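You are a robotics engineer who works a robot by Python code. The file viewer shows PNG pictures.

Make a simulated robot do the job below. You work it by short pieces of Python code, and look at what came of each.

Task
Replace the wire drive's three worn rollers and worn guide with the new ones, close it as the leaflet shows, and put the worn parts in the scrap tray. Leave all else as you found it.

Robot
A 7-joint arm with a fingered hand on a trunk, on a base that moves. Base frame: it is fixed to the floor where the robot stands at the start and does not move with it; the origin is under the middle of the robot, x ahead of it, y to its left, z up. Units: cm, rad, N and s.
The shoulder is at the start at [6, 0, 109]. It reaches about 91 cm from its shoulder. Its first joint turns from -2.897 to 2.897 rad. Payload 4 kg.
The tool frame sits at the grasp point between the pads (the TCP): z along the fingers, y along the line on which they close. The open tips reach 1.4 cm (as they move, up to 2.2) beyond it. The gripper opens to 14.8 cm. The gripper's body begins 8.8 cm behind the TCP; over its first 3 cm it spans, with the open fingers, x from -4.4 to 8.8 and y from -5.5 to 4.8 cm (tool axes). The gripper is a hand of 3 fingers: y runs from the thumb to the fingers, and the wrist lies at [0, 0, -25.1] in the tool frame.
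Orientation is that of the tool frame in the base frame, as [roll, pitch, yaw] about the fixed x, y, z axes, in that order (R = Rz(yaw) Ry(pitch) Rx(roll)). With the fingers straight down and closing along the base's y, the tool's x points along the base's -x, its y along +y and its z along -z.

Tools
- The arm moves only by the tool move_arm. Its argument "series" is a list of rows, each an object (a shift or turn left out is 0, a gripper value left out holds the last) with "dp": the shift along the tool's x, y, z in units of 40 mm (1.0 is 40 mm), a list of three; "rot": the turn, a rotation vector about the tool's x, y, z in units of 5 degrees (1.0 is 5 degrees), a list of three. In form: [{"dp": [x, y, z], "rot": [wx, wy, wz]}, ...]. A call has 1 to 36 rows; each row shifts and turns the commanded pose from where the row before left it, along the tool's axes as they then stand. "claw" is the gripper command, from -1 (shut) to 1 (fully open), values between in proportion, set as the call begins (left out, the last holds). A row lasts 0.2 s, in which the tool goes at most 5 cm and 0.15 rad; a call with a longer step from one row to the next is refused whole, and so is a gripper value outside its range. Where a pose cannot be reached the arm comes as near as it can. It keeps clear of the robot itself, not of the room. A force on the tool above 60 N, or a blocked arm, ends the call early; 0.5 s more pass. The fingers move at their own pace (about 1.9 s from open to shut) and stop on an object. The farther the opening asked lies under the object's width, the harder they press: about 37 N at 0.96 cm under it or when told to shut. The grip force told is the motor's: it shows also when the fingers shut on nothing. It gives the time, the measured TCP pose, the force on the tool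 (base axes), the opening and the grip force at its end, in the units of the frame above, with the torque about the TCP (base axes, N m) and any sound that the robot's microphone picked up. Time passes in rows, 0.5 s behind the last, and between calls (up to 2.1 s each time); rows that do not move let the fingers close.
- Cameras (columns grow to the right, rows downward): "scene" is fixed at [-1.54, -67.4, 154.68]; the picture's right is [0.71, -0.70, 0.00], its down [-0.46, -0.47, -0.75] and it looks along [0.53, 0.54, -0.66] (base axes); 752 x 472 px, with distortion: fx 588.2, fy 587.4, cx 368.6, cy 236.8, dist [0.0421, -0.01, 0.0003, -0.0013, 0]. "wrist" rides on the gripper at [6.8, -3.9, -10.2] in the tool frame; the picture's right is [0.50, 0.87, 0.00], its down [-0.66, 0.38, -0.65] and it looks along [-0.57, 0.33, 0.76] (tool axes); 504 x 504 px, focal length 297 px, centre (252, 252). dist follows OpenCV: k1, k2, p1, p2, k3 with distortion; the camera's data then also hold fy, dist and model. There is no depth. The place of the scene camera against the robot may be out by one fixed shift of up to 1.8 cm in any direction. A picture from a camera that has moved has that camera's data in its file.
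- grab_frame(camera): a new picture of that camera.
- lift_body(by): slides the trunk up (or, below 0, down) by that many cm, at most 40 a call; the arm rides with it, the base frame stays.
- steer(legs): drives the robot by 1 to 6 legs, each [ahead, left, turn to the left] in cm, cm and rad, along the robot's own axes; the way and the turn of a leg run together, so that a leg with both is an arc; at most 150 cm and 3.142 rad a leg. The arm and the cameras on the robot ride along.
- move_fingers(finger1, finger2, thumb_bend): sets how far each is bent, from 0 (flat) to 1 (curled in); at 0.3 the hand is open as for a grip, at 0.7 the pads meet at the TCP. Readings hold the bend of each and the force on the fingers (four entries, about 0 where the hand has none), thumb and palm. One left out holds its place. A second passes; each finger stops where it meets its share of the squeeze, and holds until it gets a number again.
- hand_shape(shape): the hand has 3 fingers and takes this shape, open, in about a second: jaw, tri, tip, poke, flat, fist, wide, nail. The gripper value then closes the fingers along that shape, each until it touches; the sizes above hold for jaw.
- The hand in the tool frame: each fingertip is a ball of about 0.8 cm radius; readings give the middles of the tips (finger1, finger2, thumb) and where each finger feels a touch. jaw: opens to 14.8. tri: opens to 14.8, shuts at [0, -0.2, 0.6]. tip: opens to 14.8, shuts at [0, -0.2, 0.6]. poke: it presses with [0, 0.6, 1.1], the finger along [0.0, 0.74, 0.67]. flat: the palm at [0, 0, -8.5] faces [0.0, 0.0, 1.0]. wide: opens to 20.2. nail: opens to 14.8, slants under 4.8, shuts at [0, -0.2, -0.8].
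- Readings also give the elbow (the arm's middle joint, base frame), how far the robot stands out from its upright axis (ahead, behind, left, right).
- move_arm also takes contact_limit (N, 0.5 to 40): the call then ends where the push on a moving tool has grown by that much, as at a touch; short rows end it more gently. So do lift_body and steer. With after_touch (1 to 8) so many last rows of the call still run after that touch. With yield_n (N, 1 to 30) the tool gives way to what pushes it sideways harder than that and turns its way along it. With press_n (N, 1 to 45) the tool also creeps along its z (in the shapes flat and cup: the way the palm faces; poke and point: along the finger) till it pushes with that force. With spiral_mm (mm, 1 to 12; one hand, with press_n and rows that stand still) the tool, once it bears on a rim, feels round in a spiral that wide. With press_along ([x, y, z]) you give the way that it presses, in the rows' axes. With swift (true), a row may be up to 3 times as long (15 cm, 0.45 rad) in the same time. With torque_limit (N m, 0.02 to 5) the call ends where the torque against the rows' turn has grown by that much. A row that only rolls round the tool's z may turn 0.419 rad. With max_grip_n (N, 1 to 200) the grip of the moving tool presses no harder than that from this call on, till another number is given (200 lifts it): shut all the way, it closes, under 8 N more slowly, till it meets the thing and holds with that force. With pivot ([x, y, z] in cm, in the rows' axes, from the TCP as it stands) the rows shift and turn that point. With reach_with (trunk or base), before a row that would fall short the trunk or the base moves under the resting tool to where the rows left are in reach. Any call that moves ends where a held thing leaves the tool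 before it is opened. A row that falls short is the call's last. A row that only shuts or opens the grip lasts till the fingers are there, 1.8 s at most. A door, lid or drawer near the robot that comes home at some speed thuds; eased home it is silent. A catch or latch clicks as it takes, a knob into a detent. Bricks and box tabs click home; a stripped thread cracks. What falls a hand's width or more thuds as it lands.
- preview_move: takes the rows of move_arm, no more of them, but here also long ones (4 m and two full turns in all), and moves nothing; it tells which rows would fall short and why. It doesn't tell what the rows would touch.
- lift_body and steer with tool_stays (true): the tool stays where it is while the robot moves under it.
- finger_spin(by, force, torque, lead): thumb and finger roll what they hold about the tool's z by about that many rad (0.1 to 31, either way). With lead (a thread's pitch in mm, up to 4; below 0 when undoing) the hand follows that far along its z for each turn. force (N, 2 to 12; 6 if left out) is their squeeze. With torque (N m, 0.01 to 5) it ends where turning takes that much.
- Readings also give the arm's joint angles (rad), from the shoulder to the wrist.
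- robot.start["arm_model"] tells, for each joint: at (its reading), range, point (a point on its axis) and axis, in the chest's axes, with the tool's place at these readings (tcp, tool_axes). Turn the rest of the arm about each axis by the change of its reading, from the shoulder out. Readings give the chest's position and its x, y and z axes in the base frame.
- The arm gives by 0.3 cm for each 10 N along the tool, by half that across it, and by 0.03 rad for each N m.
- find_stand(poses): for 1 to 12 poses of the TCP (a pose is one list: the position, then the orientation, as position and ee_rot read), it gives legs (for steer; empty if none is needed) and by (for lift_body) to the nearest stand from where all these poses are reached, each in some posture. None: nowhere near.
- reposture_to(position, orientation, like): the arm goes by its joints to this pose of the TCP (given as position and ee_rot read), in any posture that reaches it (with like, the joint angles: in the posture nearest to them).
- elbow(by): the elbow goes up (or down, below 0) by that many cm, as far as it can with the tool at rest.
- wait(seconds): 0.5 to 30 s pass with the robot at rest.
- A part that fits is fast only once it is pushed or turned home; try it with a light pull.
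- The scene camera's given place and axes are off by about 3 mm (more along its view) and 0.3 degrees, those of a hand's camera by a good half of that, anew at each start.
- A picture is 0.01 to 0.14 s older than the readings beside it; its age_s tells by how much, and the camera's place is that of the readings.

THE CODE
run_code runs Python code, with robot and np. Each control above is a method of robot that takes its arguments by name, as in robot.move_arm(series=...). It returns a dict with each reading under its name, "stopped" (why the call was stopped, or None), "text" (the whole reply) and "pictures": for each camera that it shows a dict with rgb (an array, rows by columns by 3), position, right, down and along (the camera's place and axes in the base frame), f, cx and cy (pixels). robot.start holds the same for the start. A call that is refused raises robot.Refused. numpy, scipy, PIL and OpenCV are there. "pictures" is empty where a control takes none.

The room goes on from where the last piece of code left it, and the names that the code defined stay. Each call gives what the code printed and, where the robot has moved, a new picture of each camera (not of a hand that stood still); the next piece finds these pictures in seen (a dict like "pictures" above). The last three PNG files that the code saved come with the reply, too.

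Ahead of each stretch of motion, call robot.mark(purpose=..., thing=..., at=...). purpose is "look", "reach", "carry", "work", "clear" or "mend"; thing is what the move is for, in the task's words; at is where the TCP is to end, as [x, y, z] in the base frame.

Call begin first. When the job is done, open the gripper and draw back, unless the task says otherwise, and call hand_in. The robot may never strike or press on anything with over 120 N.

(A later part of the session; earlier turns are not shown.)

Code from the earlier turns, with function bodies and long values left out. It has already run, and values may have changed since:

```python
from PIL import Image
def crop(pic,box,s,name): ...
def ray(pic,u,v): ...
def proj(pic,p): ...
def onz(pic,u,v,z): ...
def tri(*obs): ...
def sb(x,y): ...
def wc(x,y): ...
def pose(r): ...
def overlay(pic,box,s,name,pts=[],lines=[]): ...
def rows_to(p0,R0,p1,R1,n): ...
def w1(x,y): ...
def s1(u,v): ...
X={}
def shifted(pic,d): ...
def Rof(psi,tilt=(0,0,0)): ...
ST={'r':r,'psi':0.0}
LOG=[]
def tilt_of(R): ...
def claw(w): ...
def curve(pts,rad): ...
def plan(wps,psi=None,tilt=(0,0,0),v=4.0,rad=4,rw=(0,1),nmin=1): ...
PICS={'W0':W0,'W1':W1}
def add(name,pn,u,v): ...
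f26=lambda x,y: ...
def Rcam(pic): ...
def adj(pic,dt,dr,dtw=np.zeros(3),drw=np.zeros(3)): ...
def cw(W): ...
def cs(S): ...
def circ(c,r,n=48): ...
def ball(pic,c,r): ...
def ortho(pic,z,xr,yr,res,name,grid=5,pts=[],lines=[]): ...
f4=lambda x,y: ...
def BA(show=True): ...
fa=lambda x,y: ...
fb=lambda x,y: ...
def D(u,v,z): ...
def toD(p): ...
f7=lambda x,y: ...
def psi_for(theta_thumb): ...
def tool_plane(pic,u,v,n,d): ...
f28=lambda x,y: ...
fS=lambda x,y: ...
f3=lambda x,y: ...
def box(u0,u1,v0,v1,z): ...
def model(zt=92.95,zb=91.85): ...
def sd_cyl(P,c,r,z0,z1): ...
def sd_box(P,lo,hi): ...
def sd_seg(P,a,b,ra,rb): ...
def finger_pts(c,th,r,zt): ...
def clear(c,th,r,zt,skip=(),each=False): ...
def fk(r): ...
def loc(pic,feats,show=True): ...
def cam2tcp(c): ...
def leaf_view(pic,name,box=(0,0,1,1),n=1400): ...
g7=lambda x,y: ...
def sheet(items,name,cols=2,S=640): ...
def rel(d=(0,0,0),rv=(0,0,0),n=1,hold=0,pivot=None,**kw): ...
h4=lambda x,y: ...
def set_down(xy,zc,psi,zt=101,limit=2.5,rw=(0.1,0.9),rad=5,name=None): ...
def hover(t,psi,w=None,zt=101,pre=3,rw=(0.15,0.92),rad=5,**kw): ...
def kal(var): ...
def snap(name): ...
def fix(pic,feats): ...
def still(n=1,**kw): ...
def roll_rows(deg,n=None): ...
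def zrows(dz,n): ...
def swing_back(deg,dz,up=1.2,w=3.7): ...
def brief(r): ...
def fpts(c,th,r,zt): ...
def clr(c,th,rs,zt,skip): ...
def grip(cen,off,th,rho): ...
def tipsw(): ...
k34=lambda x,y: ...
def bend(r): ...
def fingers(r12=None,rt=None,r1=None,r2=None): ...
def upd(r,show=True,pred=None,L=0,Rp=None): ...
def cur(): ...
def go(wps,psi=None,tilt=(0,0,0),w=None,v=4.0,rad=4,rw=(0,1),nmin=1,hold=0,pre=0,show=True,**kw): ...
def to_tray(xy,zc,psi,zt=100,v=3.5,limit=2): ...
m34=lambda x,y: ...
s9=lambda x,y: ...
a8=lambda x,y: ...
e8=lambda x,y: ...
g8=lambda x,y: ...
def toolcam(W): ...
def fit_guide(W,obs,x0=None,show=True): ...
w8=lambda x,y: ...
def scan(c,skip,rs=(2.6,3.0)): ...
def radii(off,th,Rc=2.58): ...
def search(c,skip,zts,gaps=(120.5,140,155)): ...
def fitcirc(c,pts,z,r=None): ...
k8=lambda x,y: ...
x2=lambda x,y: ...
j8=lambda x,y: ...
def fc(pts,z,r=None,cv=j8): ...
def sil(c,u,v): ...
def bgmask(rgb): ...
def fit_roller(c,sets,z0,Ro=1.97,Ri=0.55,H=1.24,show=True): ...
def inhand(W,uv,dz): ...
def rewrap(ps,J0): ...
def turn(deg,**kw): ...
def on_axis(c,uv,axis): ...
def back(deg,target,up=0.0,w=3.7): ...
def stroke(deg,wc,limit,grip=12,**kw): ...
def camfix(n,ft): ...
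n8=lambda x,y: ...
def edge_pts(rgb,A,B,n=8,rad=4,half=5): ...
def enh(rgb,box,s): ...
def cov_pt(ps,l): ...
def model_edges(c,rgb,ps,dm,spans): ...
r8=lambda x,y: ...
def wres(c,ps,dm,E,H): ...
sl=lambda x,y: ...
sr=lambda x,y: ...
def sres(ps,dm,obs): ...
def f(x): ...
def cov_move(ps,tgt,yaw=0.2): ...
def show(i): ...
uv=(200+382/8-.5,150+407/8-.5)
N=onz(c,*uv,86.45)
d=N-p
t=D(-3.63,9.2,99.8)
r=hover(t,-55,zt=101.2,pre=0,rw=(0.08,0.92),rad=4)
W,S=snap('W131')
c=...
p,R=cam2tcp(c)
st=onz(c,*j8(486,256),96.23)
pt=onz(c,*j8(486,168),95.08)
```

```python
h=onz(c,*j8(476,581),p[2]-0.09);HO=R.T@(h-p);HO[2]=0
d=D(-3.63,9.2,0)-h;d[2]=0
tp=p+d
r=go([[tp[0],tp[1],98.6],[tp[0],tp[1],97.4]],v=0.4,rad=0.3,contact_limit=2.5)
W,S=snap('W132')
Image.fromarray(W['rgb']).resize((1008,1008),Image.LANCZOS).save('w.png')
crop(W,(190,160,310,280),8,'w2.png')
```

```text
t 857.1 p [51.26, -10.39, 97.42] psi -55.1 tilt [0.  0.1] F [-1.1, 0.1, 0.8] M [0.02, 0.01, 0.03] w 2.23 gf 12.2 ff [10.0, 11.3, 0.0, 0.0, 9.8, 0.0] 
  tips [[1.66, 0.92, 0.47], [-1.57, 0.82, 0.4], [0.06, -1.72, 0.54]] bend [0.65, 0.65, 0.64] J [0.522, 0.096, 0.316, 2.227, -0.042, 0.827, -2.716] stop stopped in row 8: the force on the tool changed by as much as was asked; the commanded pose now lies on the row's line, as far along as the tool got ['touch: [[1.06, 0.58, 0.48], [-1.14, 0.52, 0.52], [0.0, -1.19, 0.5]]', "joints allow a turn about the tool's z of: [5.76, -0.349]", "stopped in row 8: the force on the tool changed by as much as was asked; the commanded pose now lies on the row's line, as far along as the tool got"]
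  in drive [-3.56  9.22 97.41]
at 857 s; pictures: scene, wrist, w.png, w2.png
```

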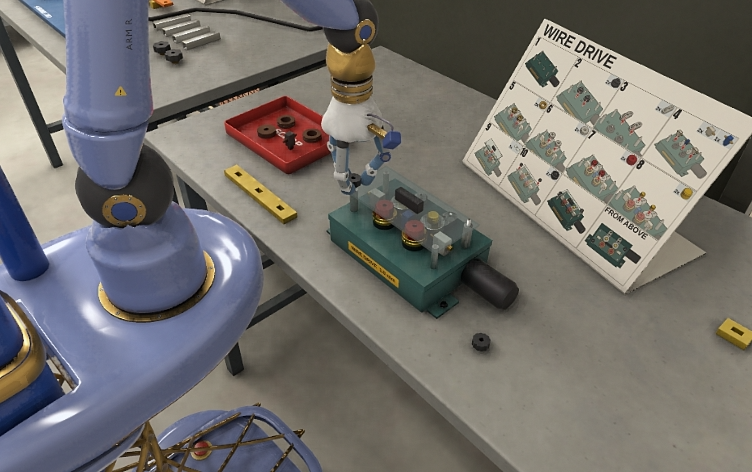

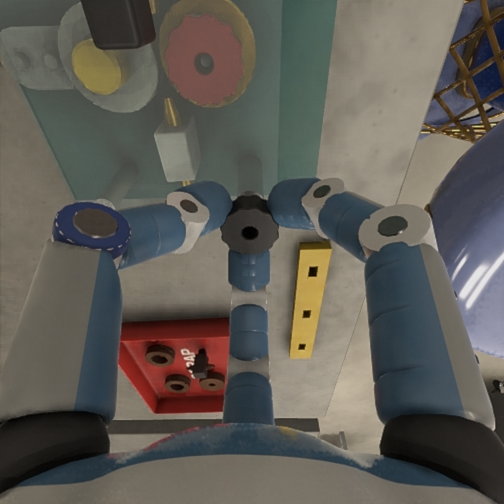

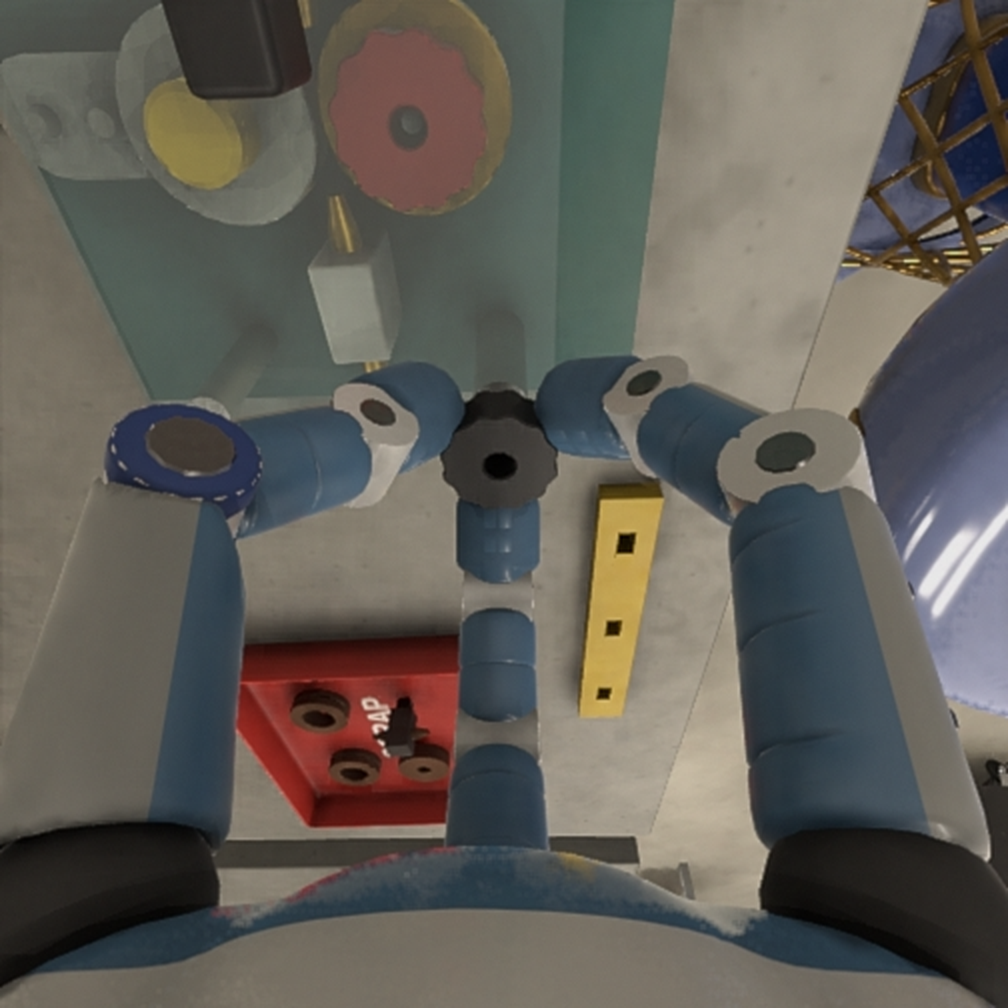

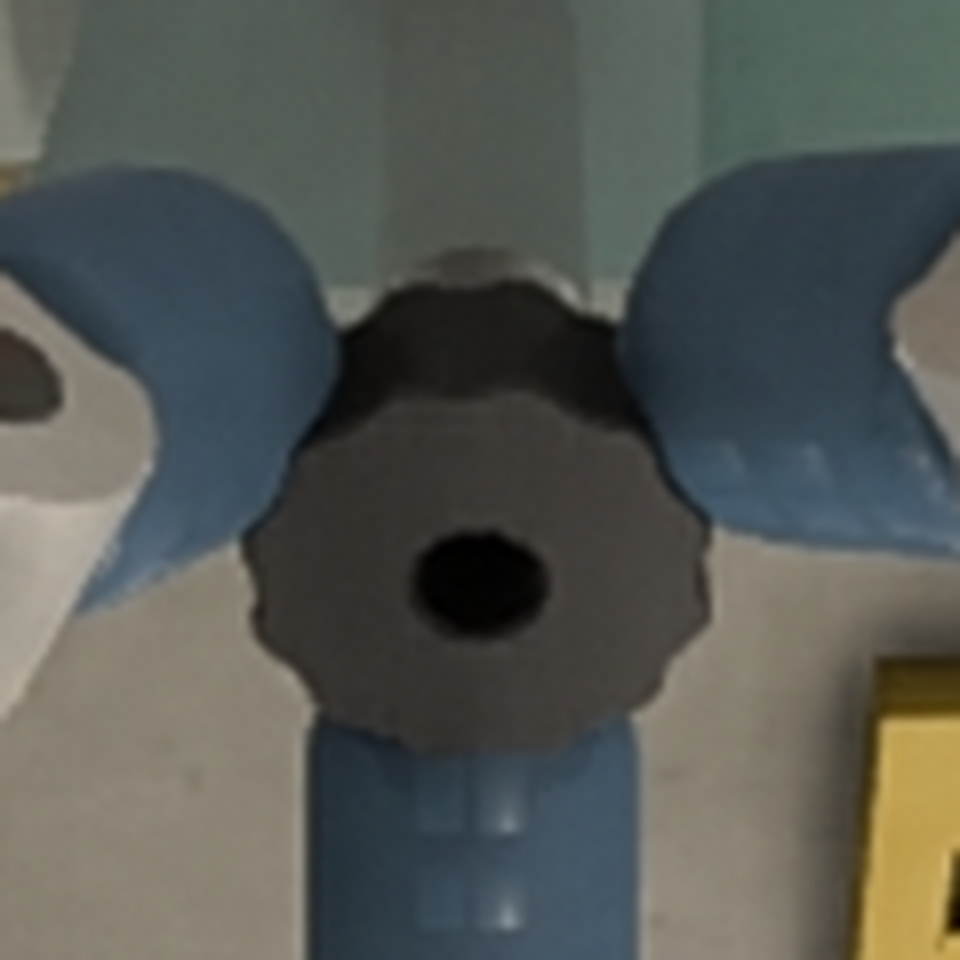

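```python
c=fix(W,[(X['kL'],x2(408,127.5)),(X['yelL'],x2(193,134)),(X['cFL'],x2(150,398))])
p,R=cam2tcp(c);AX=D(-3.62,9.2,0)
print(on_axis(c,j8(480,584),AX),(R.T@(AX-p))[:2].round(2))
robot.mark(purpose='work',thing='left cover nut',at=D(-3.62,9.2,97.2).round(1).tolist())
r=turn(310,press_n=3,torque_limit=0.15,pivot=[0.0,0.05,0.0])
W,S=snap('W133')
Image.fromarray(W['rgb']).resize((1008,1008),Image.LANCZOS).save('w.png')
crop(W,(190,160,310,280),8,'w2.png')
```

```text
loc [-0.01 -0.08 -0.03] [0.01 0.02 0.06] res [-0.1 -0.1  0.  -0.   0.2  0.1]
tcp in drive [-3.54  9.25 97.42] was [-3.55  9.26 97.42] aim [-3.54  9.25 97.42]
(97.46, 0.01) [-0.16 -0.27]
t 860.8 [-3.72  9.29 97.33] psi 255 F [-3.1, 1.5, 3.7] Mz 0.04 w 2.3 ff [9.7, 11.7, 0.1, 0.1, 10.2, 0.0] None []
at 861 s; pictures: scene, wrist, w.png, w2.png
```

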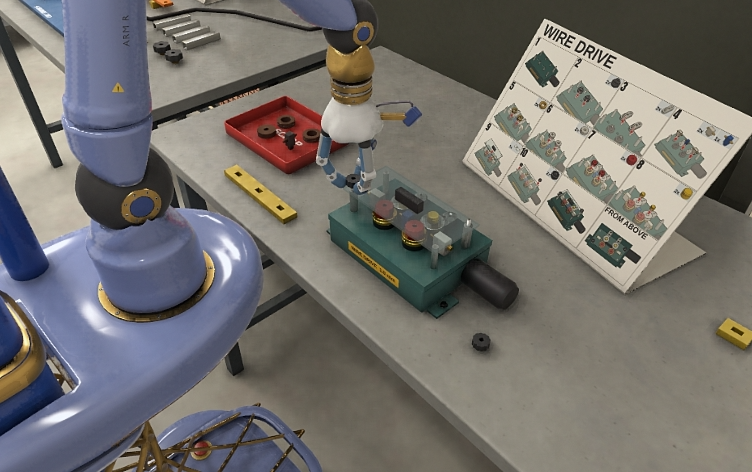

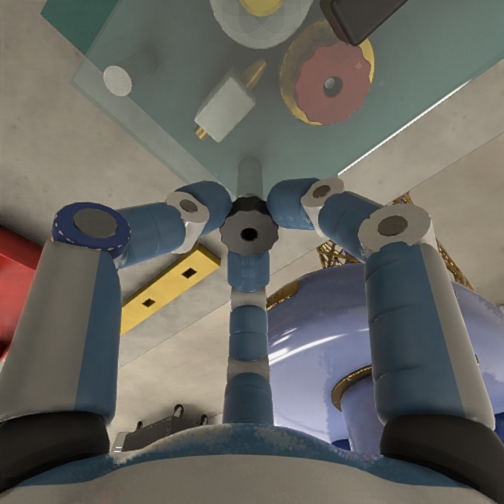

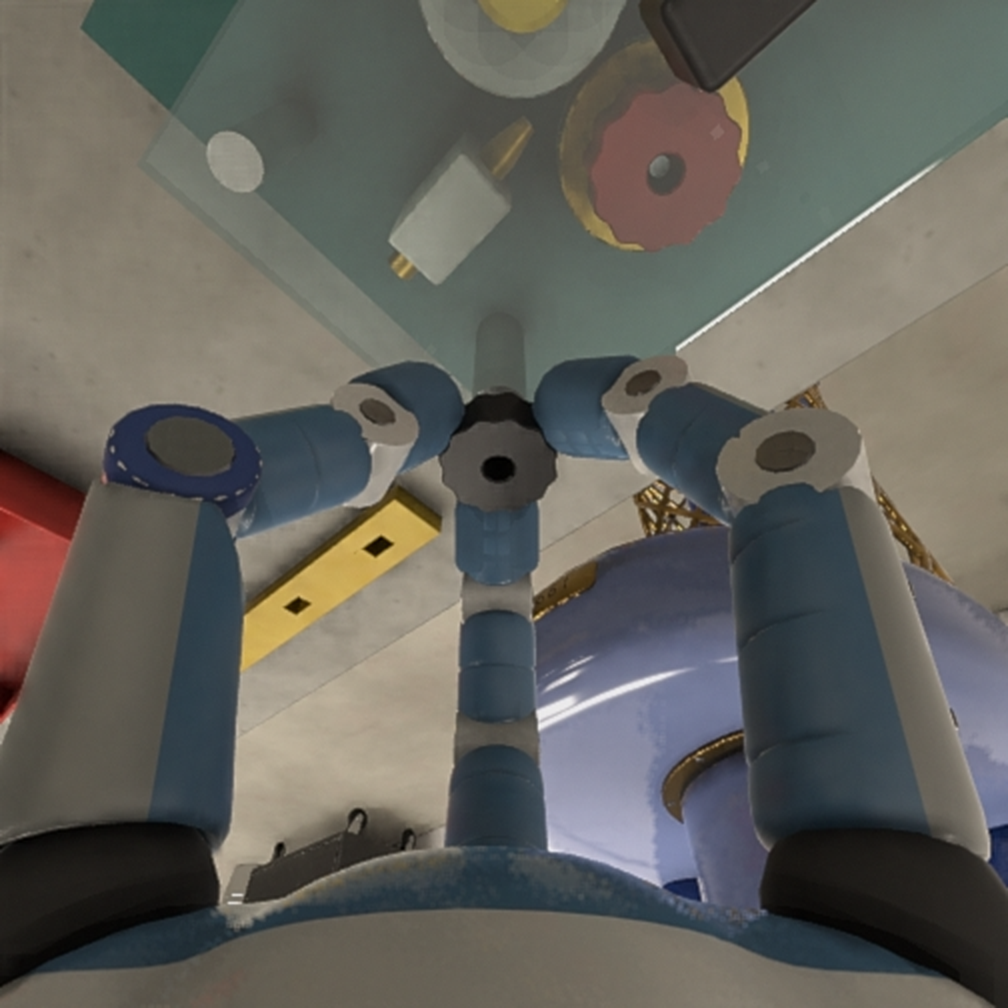

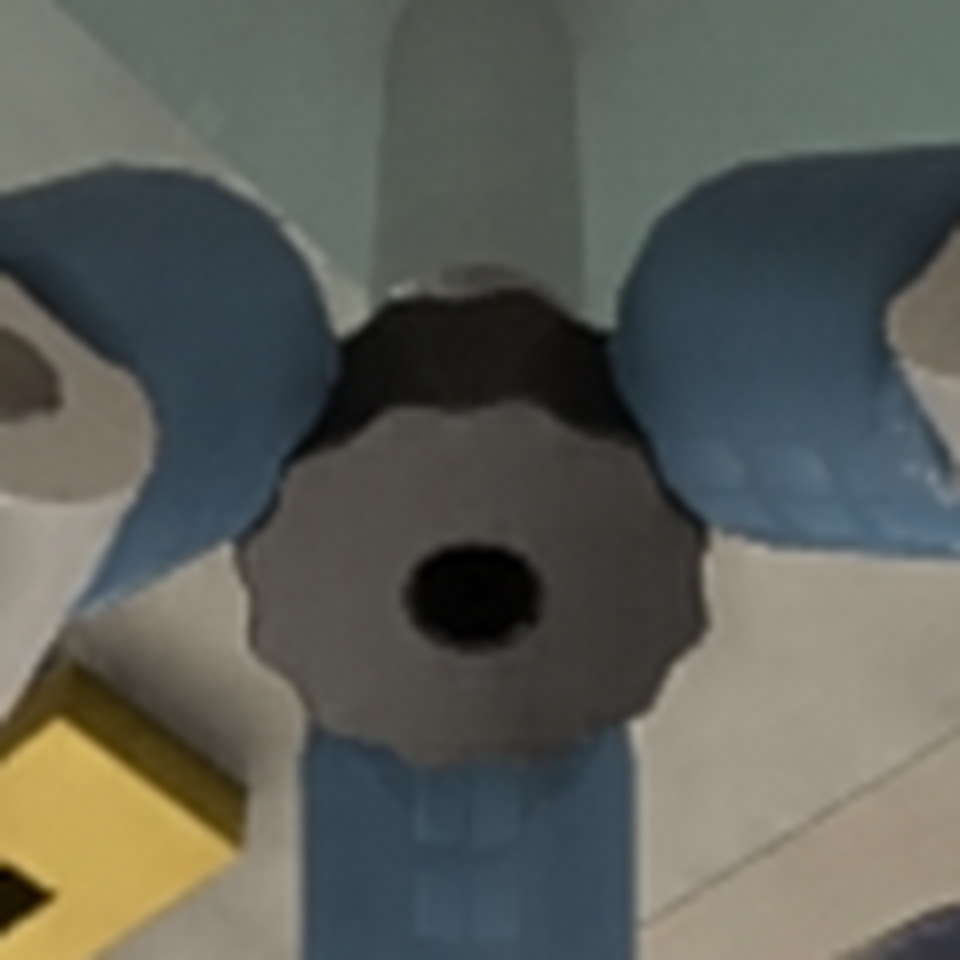

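```python
c=fix(W,[(X['kL'],x2(666,173)),(X['postFL'],x2(235,161)),(X['cFL'],x2(82,28))])
print(on_axis(c,j8(474,596),AX))
T=D(-3.65,9.22,97.40)
r=back(-55-ST['psi'],T,up=0,w=3.3)
r=stroke(310,1.4,0.15)
W,S=snap('W134')
Image.fromarray(W['rgb']).resize((1008,1008),Image.LANCZOS).save('w.png')
crop(W,(190,160,310,280),8,'w2.png')
```

```text
loc [ 0.05  0.03 -0.04] [-0.04 -0.05 -0.13] res [-0.2  0.1  0.2  0.1 -0.  -0.4]
tcp in drive [-3.59  9.25 97.25] was [-3.69  9.26 97.31] aim [-3.59  9.25 97.25]
(97.35, 0.02)
t 866.0 [-3.69  9.22 97.3 ] psi -55 F [-0.1, 0.9, -0.1] Mz 0.03 w 3.13 ff [0.1, 0.0, 0.0, 0.0, 0.0, 0.0] None []
t 871.6 [-3.71  9.12 97.25] psi 255 F [-0.6, -0.2, -4.0] Mz 0.02 w 2.1 ff [10.2, 10.0, 0.1, 0.0, 9.2, 0.0] None []
at 872 s; pictures: scene, wrist, w.png, w2.png
```

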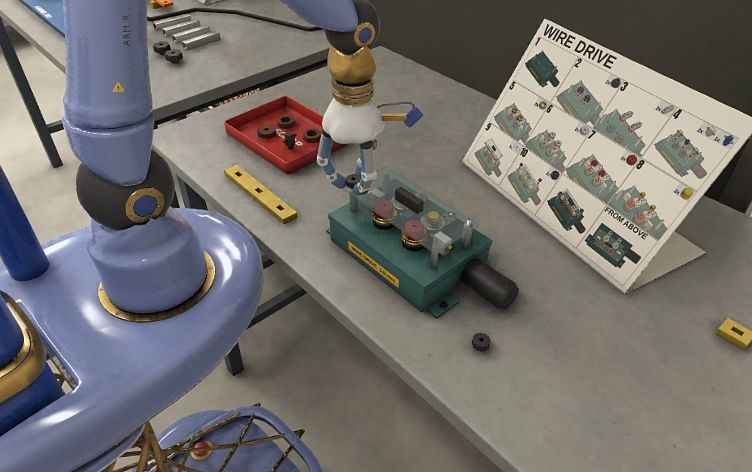

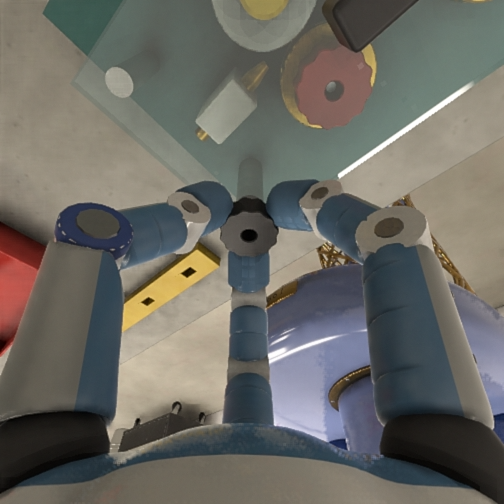

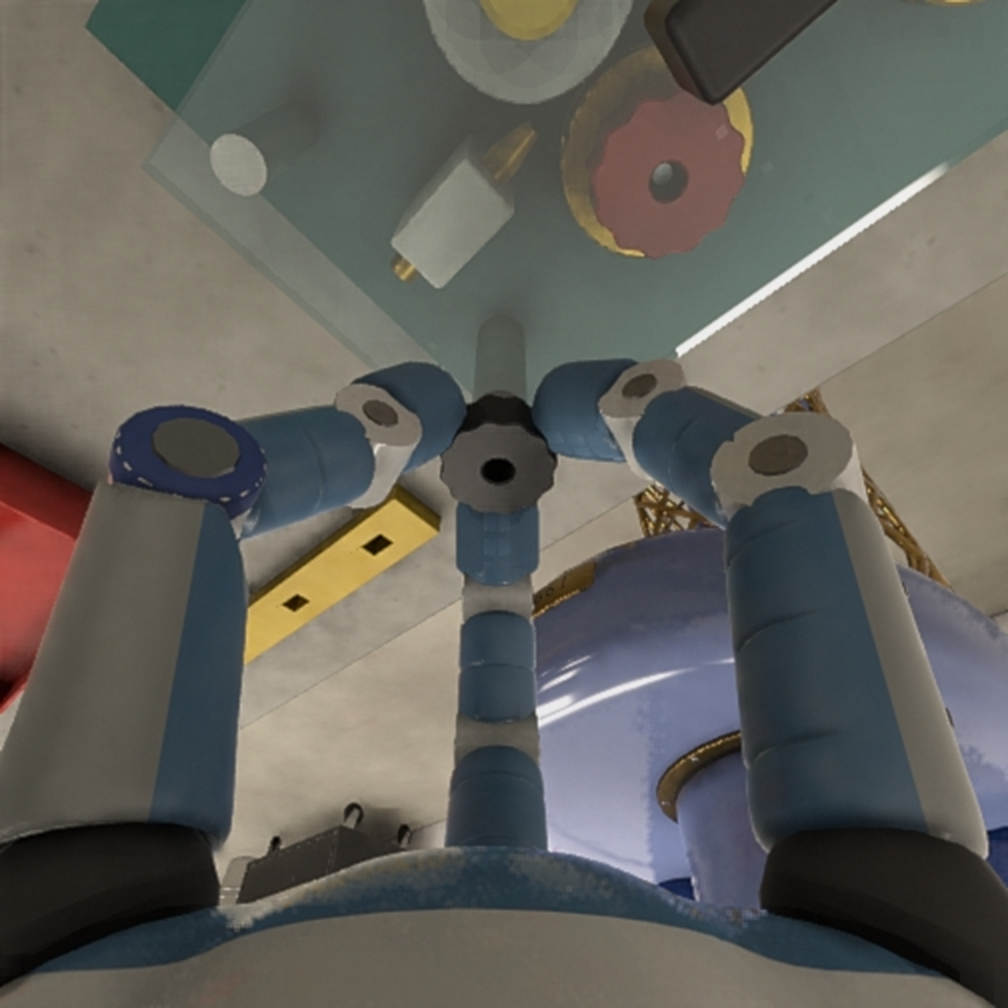

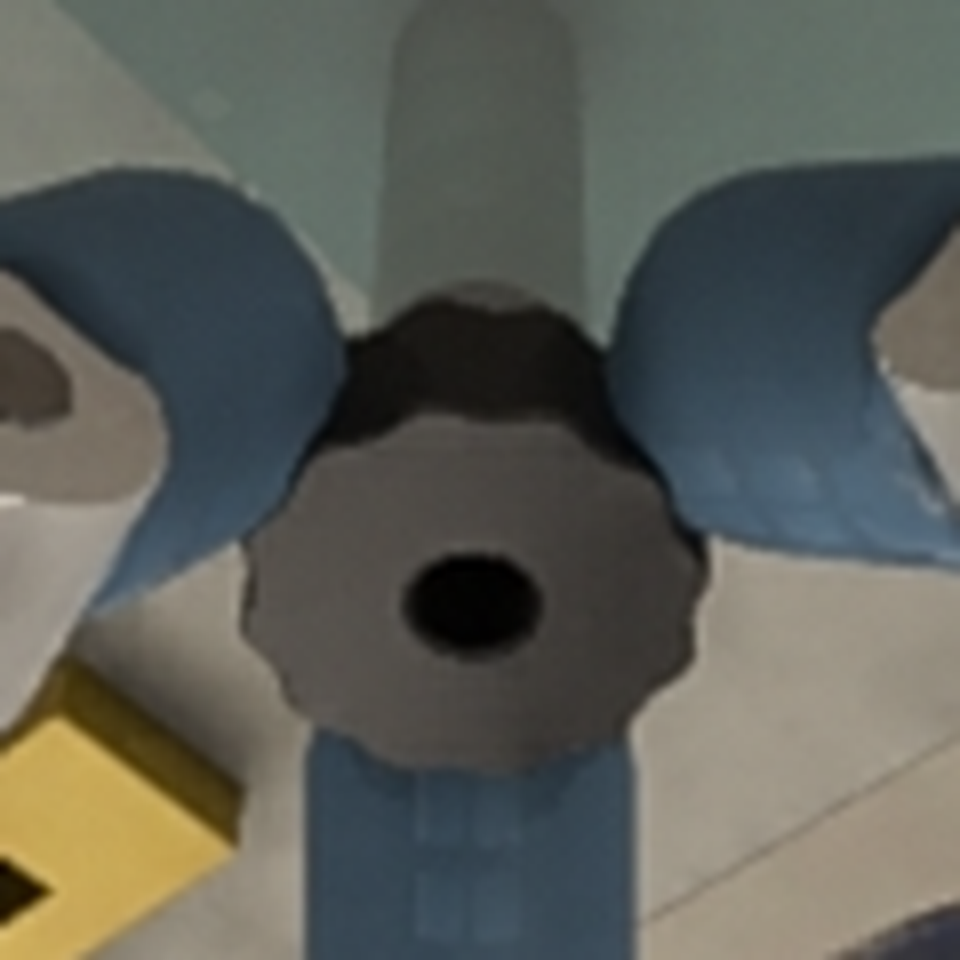

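```python
for i in range(4):
    r=back(-55-ST['psi'],T,up=0,w=3.3)
    r=stroke(310,1.4,0.15)
    if r['stopped']: break
W,S=snap('W135')
Image.fromarray(W['rgb']).resize((1008,1008),Image.LANCZOS).save('w.png')
crop(W,(190,160,310,280),8,'w2.png')
```

```text
t 876.8 [-3.62  9.14 97.6 ] psi -55 F [-0.7, -0.4, -1.0] Mz 0.01 w 3.32 ff [0.1, 0.1, 0.1, 0.0, 0.0, 0.0] None []
t 881.7 [-3.67  9.11 97.49] psi 255 F [-0.3, -0.3, 0.5] Mz 0.02 w 2.12 ff [8.4, 8.7, 0.1, 0.1, 7.1, 0.1] None []
t 887.6 [-3.67  9.21 97.35] psi -55 F [-0.8, -0.3, -0.3] Mz 0.01 w 3.2 ff [0.0, 0.1, 0.0, 0.0, 0.1, 0.0] None []
t 892.2 [-3.69  9.22 97.19] psi 255 F [-2.3, 1.0, 0.8] Mz 0.03 w 1.96 ff [10.5, 13.2, 0.1, 0.1, 10.5, 0.0] None []
t 897.3 [-3.63  9.15 97.28] psi -55 F [-0.2, 0.8, 0.3] Mz 0.0 w 3.28 ff [0.1, 0.0, 0.1, 0.0, 0.1, 0.1] None []
t 902.2 [-3.51  9.1  97.22] psi 252 F [3.1, -0.5, -0.9] Mz 0.19 w 2.05 ff [11.4, 11.9, 0.0, 0.0, 10.6, 0.0] stopped in row 19: the torque grew by the amount asked; the commanded pose is now the measured one []
at 902 s; pictures: scene, wrist, w.png, w2.png
```

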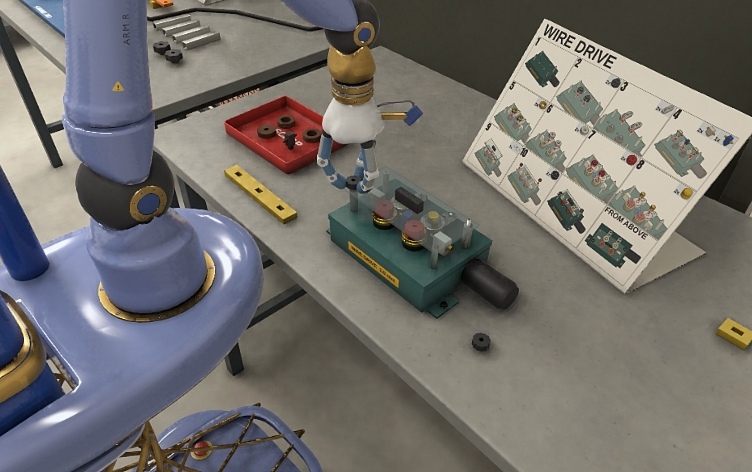

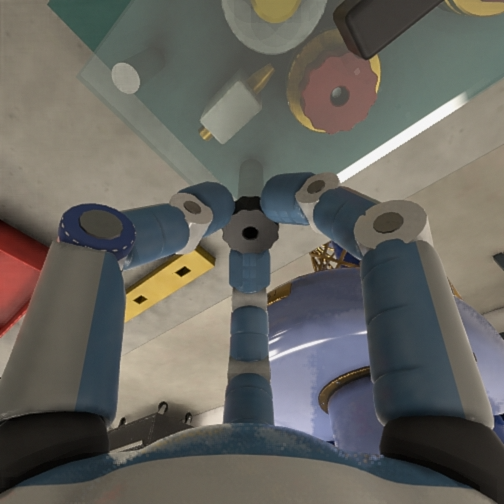

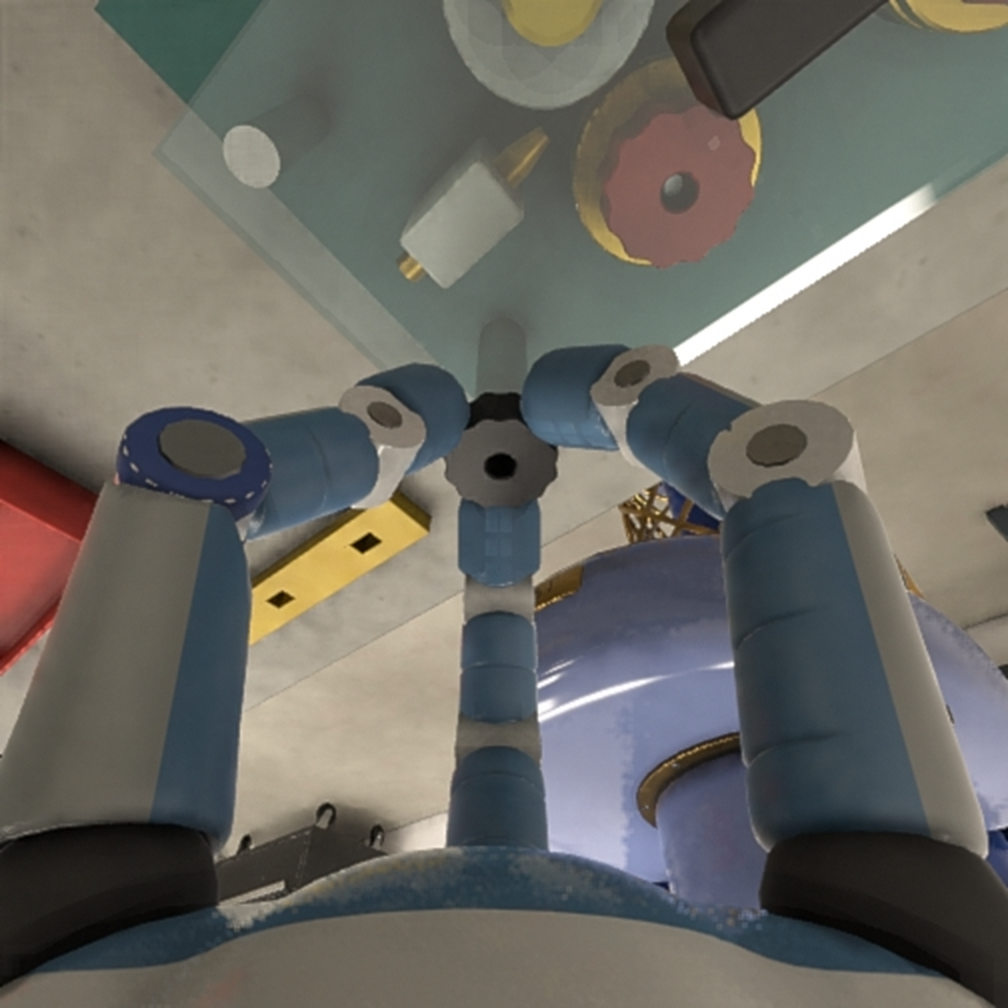

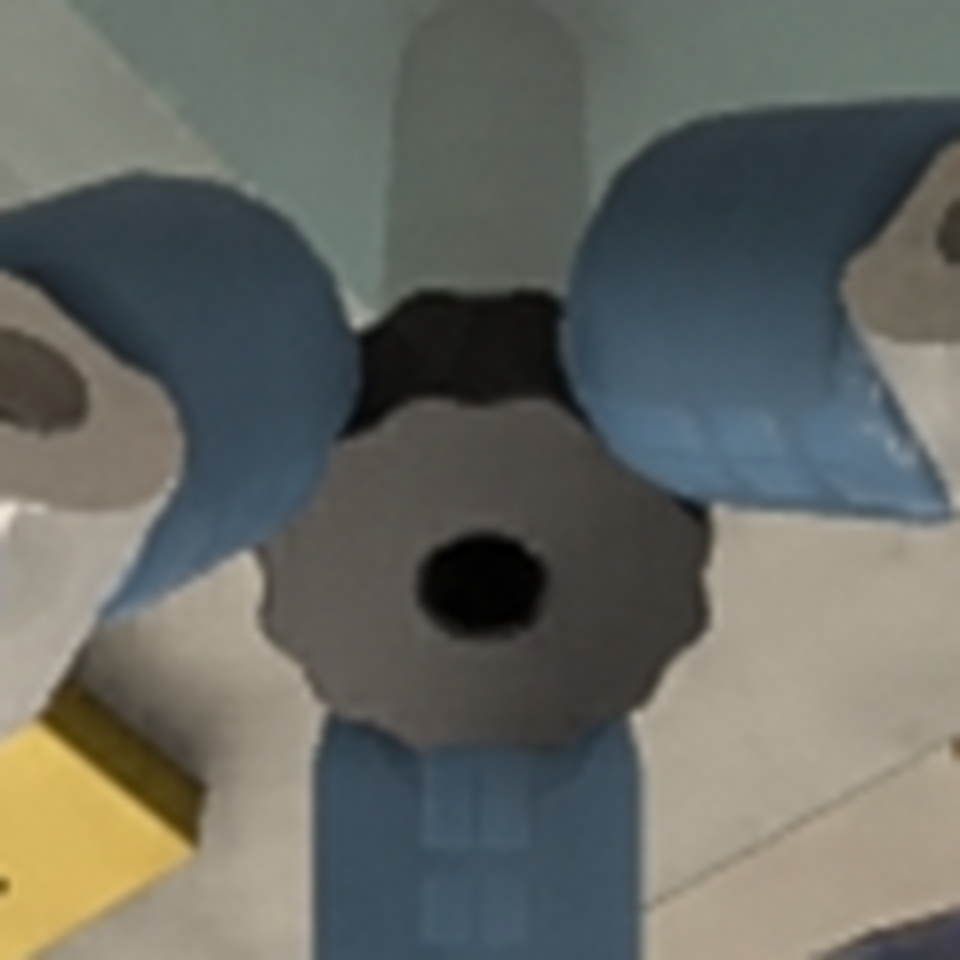

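```python
c=fix(W,[(X['kL'],x2(679,192)),(X['postFL'],x2(251.5,156)),(X['cFL'],x2(96,8))])
print(on_axis(c,j8(482,585),AX), 'width',np.linalg.norm(onz(c,*j8(258,545),97.07)-onz(c,*j8(708,615),97.07)).round(3))
print([l for l in r['text'].split('\n') if 'allow' in l or 'joint angles' in l or 'heard' in l])
for i,q in enumerate(LOG):
    if abs(q['moment'][2])>0.09 or (q['stopped'] and 'torque' in q['stopped']) or 'rolled' in q['text']:
        print(i,q['t'],toD(q['position']).round(2),'Mz',q['moment'][2],'gf',q['finger_force'],q['stopped'],[l for l in q['text'].split('\n') if 'rolled' in l or 'heard' in l])
```

```text
loc [ 0.03 -0.03 -0.01] [-0.   -0.05 -0.1 ] res [-0.1  0.2  0.3 -0.1 -0.2 -0.1]
tcp in drive [-3.44  9.18 97.24] was [-3.49  9.14 97.23] aim [-3.44  9.18 97.24]
(97.03, 0.02) width 2.497
['joint angles: [-0.021, 0.098, -0.258, 2.229, 0.038, 0.817, 2.569]', "joints allow a turn about the tool's z of: [0.349, -5.585]"]
4 10.8 [ 3.4  -9.24 98.78] Mz 0.01 gf 6.5 the jaws are shut, and hold nothing ['fingers rolled: 0.0']
7 48.9 [ 3.68 -9.19 97.4 ] Mz -0.02 gf 0.1 None ['fingers rolled: -6.301']
8 122.0 [ 3.58 -9.13 97.66] Mz 0.0 gf 0.1 None ['fingers rolled: -18.326']
9 139.3 [ 3.66 -9.15 98.13] Mz 0.0 gf 4.3 it has come off its thread and is still held ['fingers rolled: -4.014']
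14 218.3 [-3.65  9.17 97.48] Mz 0.04 gf 0.1 None ['fingers rolled: -17.279']
15 218.3 [-3.65  9.17 97.48] Mz 0.04 gf 0.1 None ['fingers rolled: -17.279']
16 261.2 [-3.74  9.18 98.19] Mz 0.02 gf 5.0 it has come off its thread and is still held ['fingers rolled: -9.425']
35 304.7 [ 1.99 -3.67 94.92] Mz -0.16 gf 15.1 None []
41 318.1 [ 2.06 -3.57 94.79] Mz -0.39 gf 29.9 None []
54 405.9 [-2.07 -3.45 95.18] Mz 0.01 gf 0.1 None ['fingers rolled: -17.279']
55 448.3 [-1.99 -3.43 95.96] Mz 0.0 gf 4.5 it has come off its thread and is still held ['fingers rolled: -9.425']
160 741.7 [-2.2  -3.27 94.88] Mz 0.32 gf 12.1 stopped in row 8: the torque grew by the amount asked; the commanded pose is now the measured one []
175 803.1 [-2.01  3.2  95.  ] Mz 0.28 gf 11.8 stopped in row 18: the torque grew by the amount asked; the commanded pose is now the measured one []
212 902.2 [-3.45  9.06 97.24] Mz 0.19 gf 12.1 stopped in row 19: the torque grew by the amount asked; the commanded pose is now the measured one []
at 902 s; pictures: none, as the robot has not moved
```

```python
r=turn(10,torque_limit=0.08)
W,S=snap('W136')
crop(W,(190,160,310,280),8,'w2.png')
```

```text
t 903.1 [-3.67  9.15 97.23] psi 262 F [1.3, -1.9, 0.0] Mz 0.25 w 2.07 ff [11.1, 10.3, 0.0, 0.0, 12.3, 0.0] None []
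at 903 s; pictures: scene, wrist, w2.png
```

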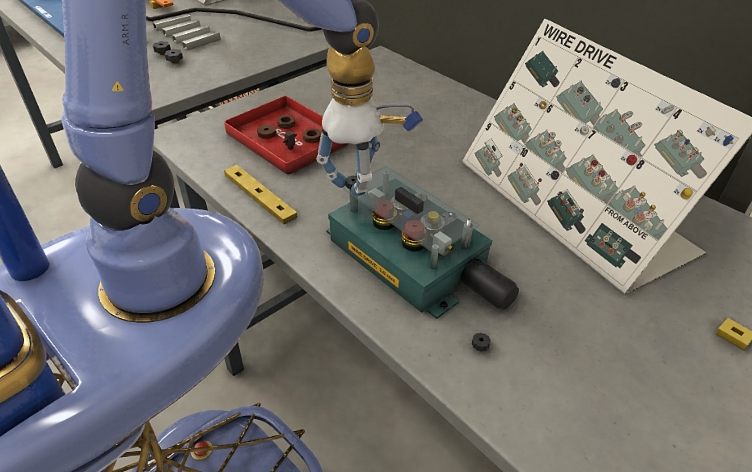

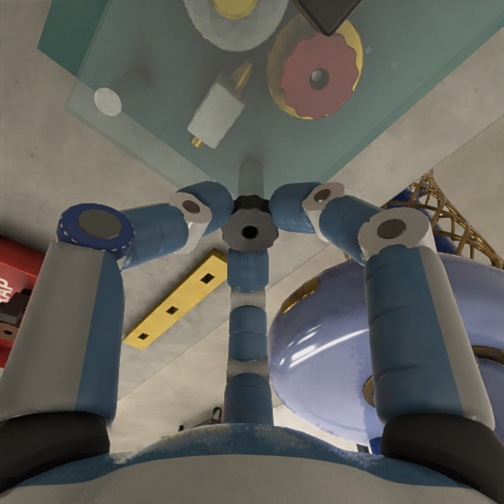

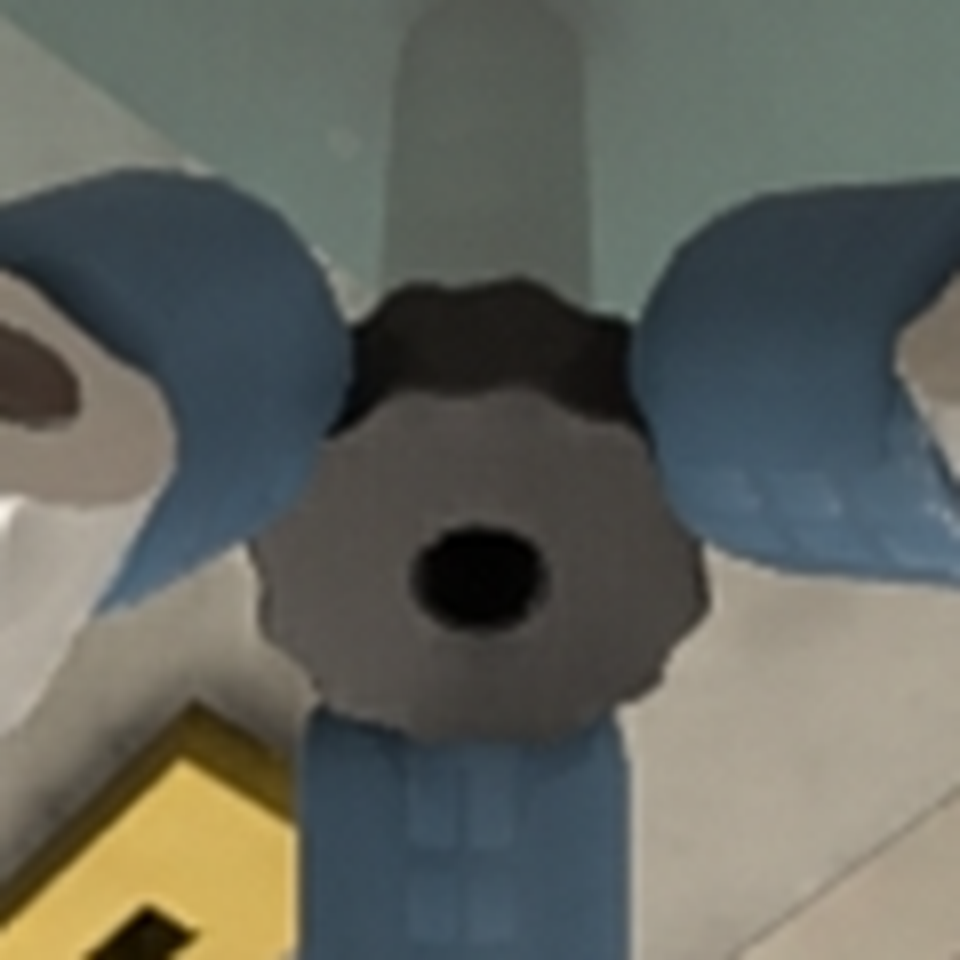

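```python
S=PICS['SW136']
def ring(v,r_,zc,u=0): return [D(u+r_*np.cos(a),v,zc+r_*np.sin(a)) for a in np.linspace(0,6.29,30)]
overlay(S,(410,230,540,370),7,'s.png',[np.array([47.52,-40.5,86.45])],[ring(-18,2.1,87.9),ring(-11.1,2.1,87.9)])
Image.fromarray(PICS['W7']['rgb']).resize((1008,1008),Image.LANCZOS).save('w.png')
```

```text
at 903 s; pictures: s.png, w.png
```

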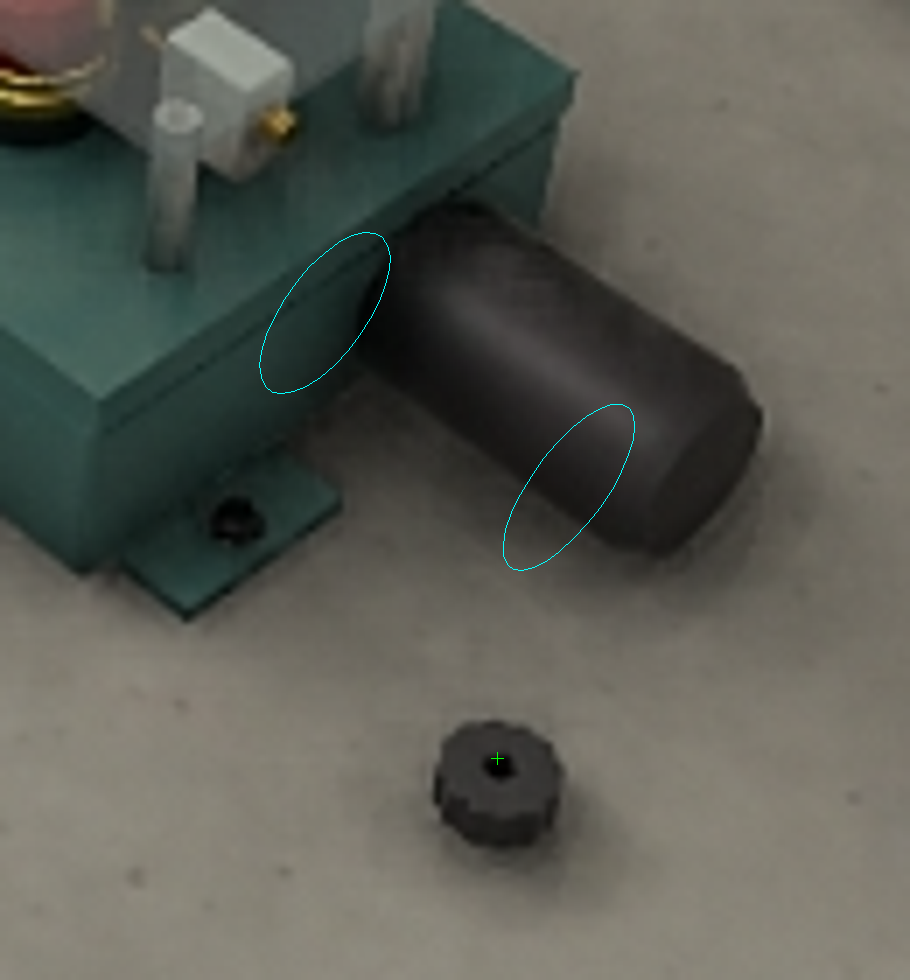

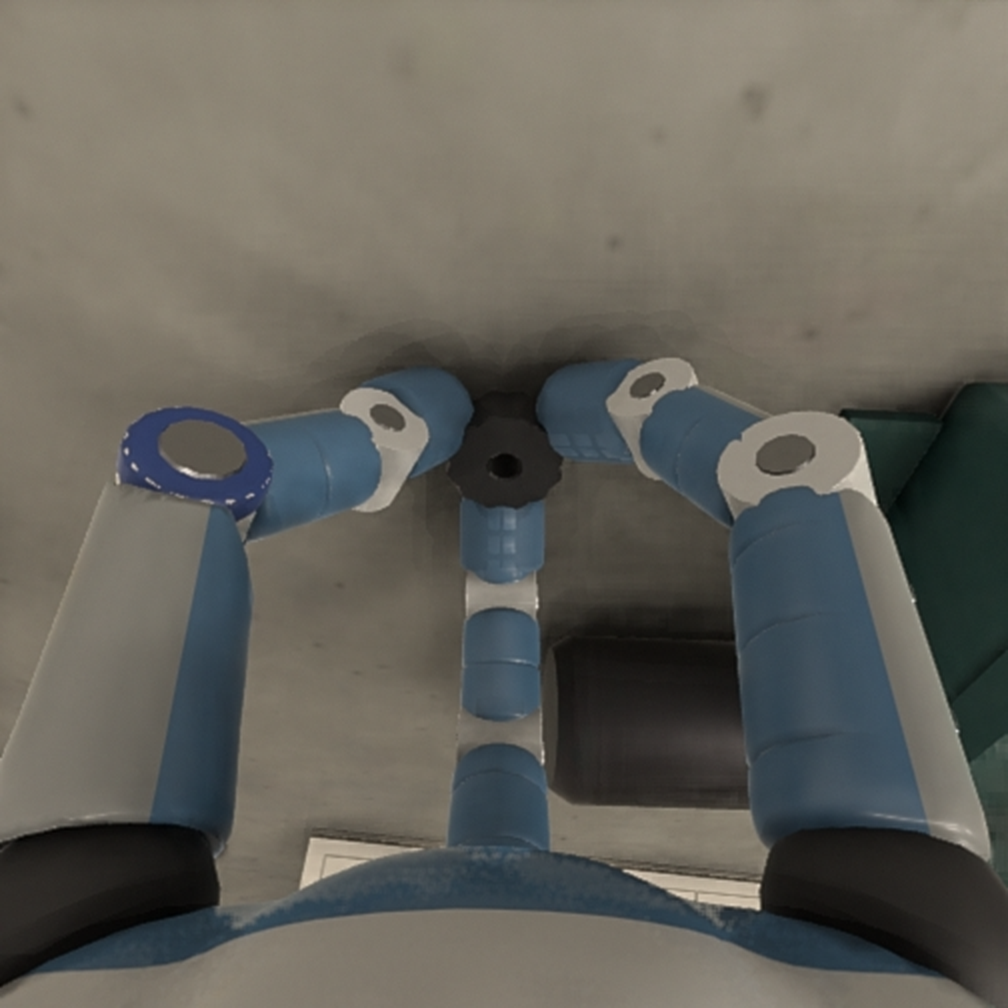

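```python
t=np.array([47.52,-40.55,89.4])
robot.mark(purpose='reach',thing='right cover nut',at=t.tolist())
r=hover(t,75,w=3.9,zt=101.8,pre=2,rw=(0.04,0.95),rad=4)
W,S=snap('W137')
Image.fromarray(W['rgb']).resize((1008,1008),Image.LANCZOS).save('w.png')
crop(W,(190,140,310,260),8,'w2.png')
crop(S,(320,150,540,370),5,'s.png')
```

```text
t 910.2 p [47.19, -40.46, 89.66] psi 75.4 tilt [-0.1  0.1] F [-0.6, -0.1, 0.2] M [0.0, 0.0, 0.03] w 4.02 gf 0.0 ff [0.0, 0.1, 0.1, 0.1, 0.0, 0.1] 
  tips [[2.27, 1.45, 0.65], [-2.43, 1.3, 0.56], [0.01, -2.82, 0.57]] bend [0.6, 0.6, 0.59] J [0.833, 0.576, -0.117, 1.784, 0.087, 0.787, -1.251] stop None ["joints allow a turn about the tool's z of: [5.061, -2.618]"]
  in drive [ -6.   -21.05  89.59]
at 910 s; pictures: scene, wrist, w.png, w2.png, s.png
```

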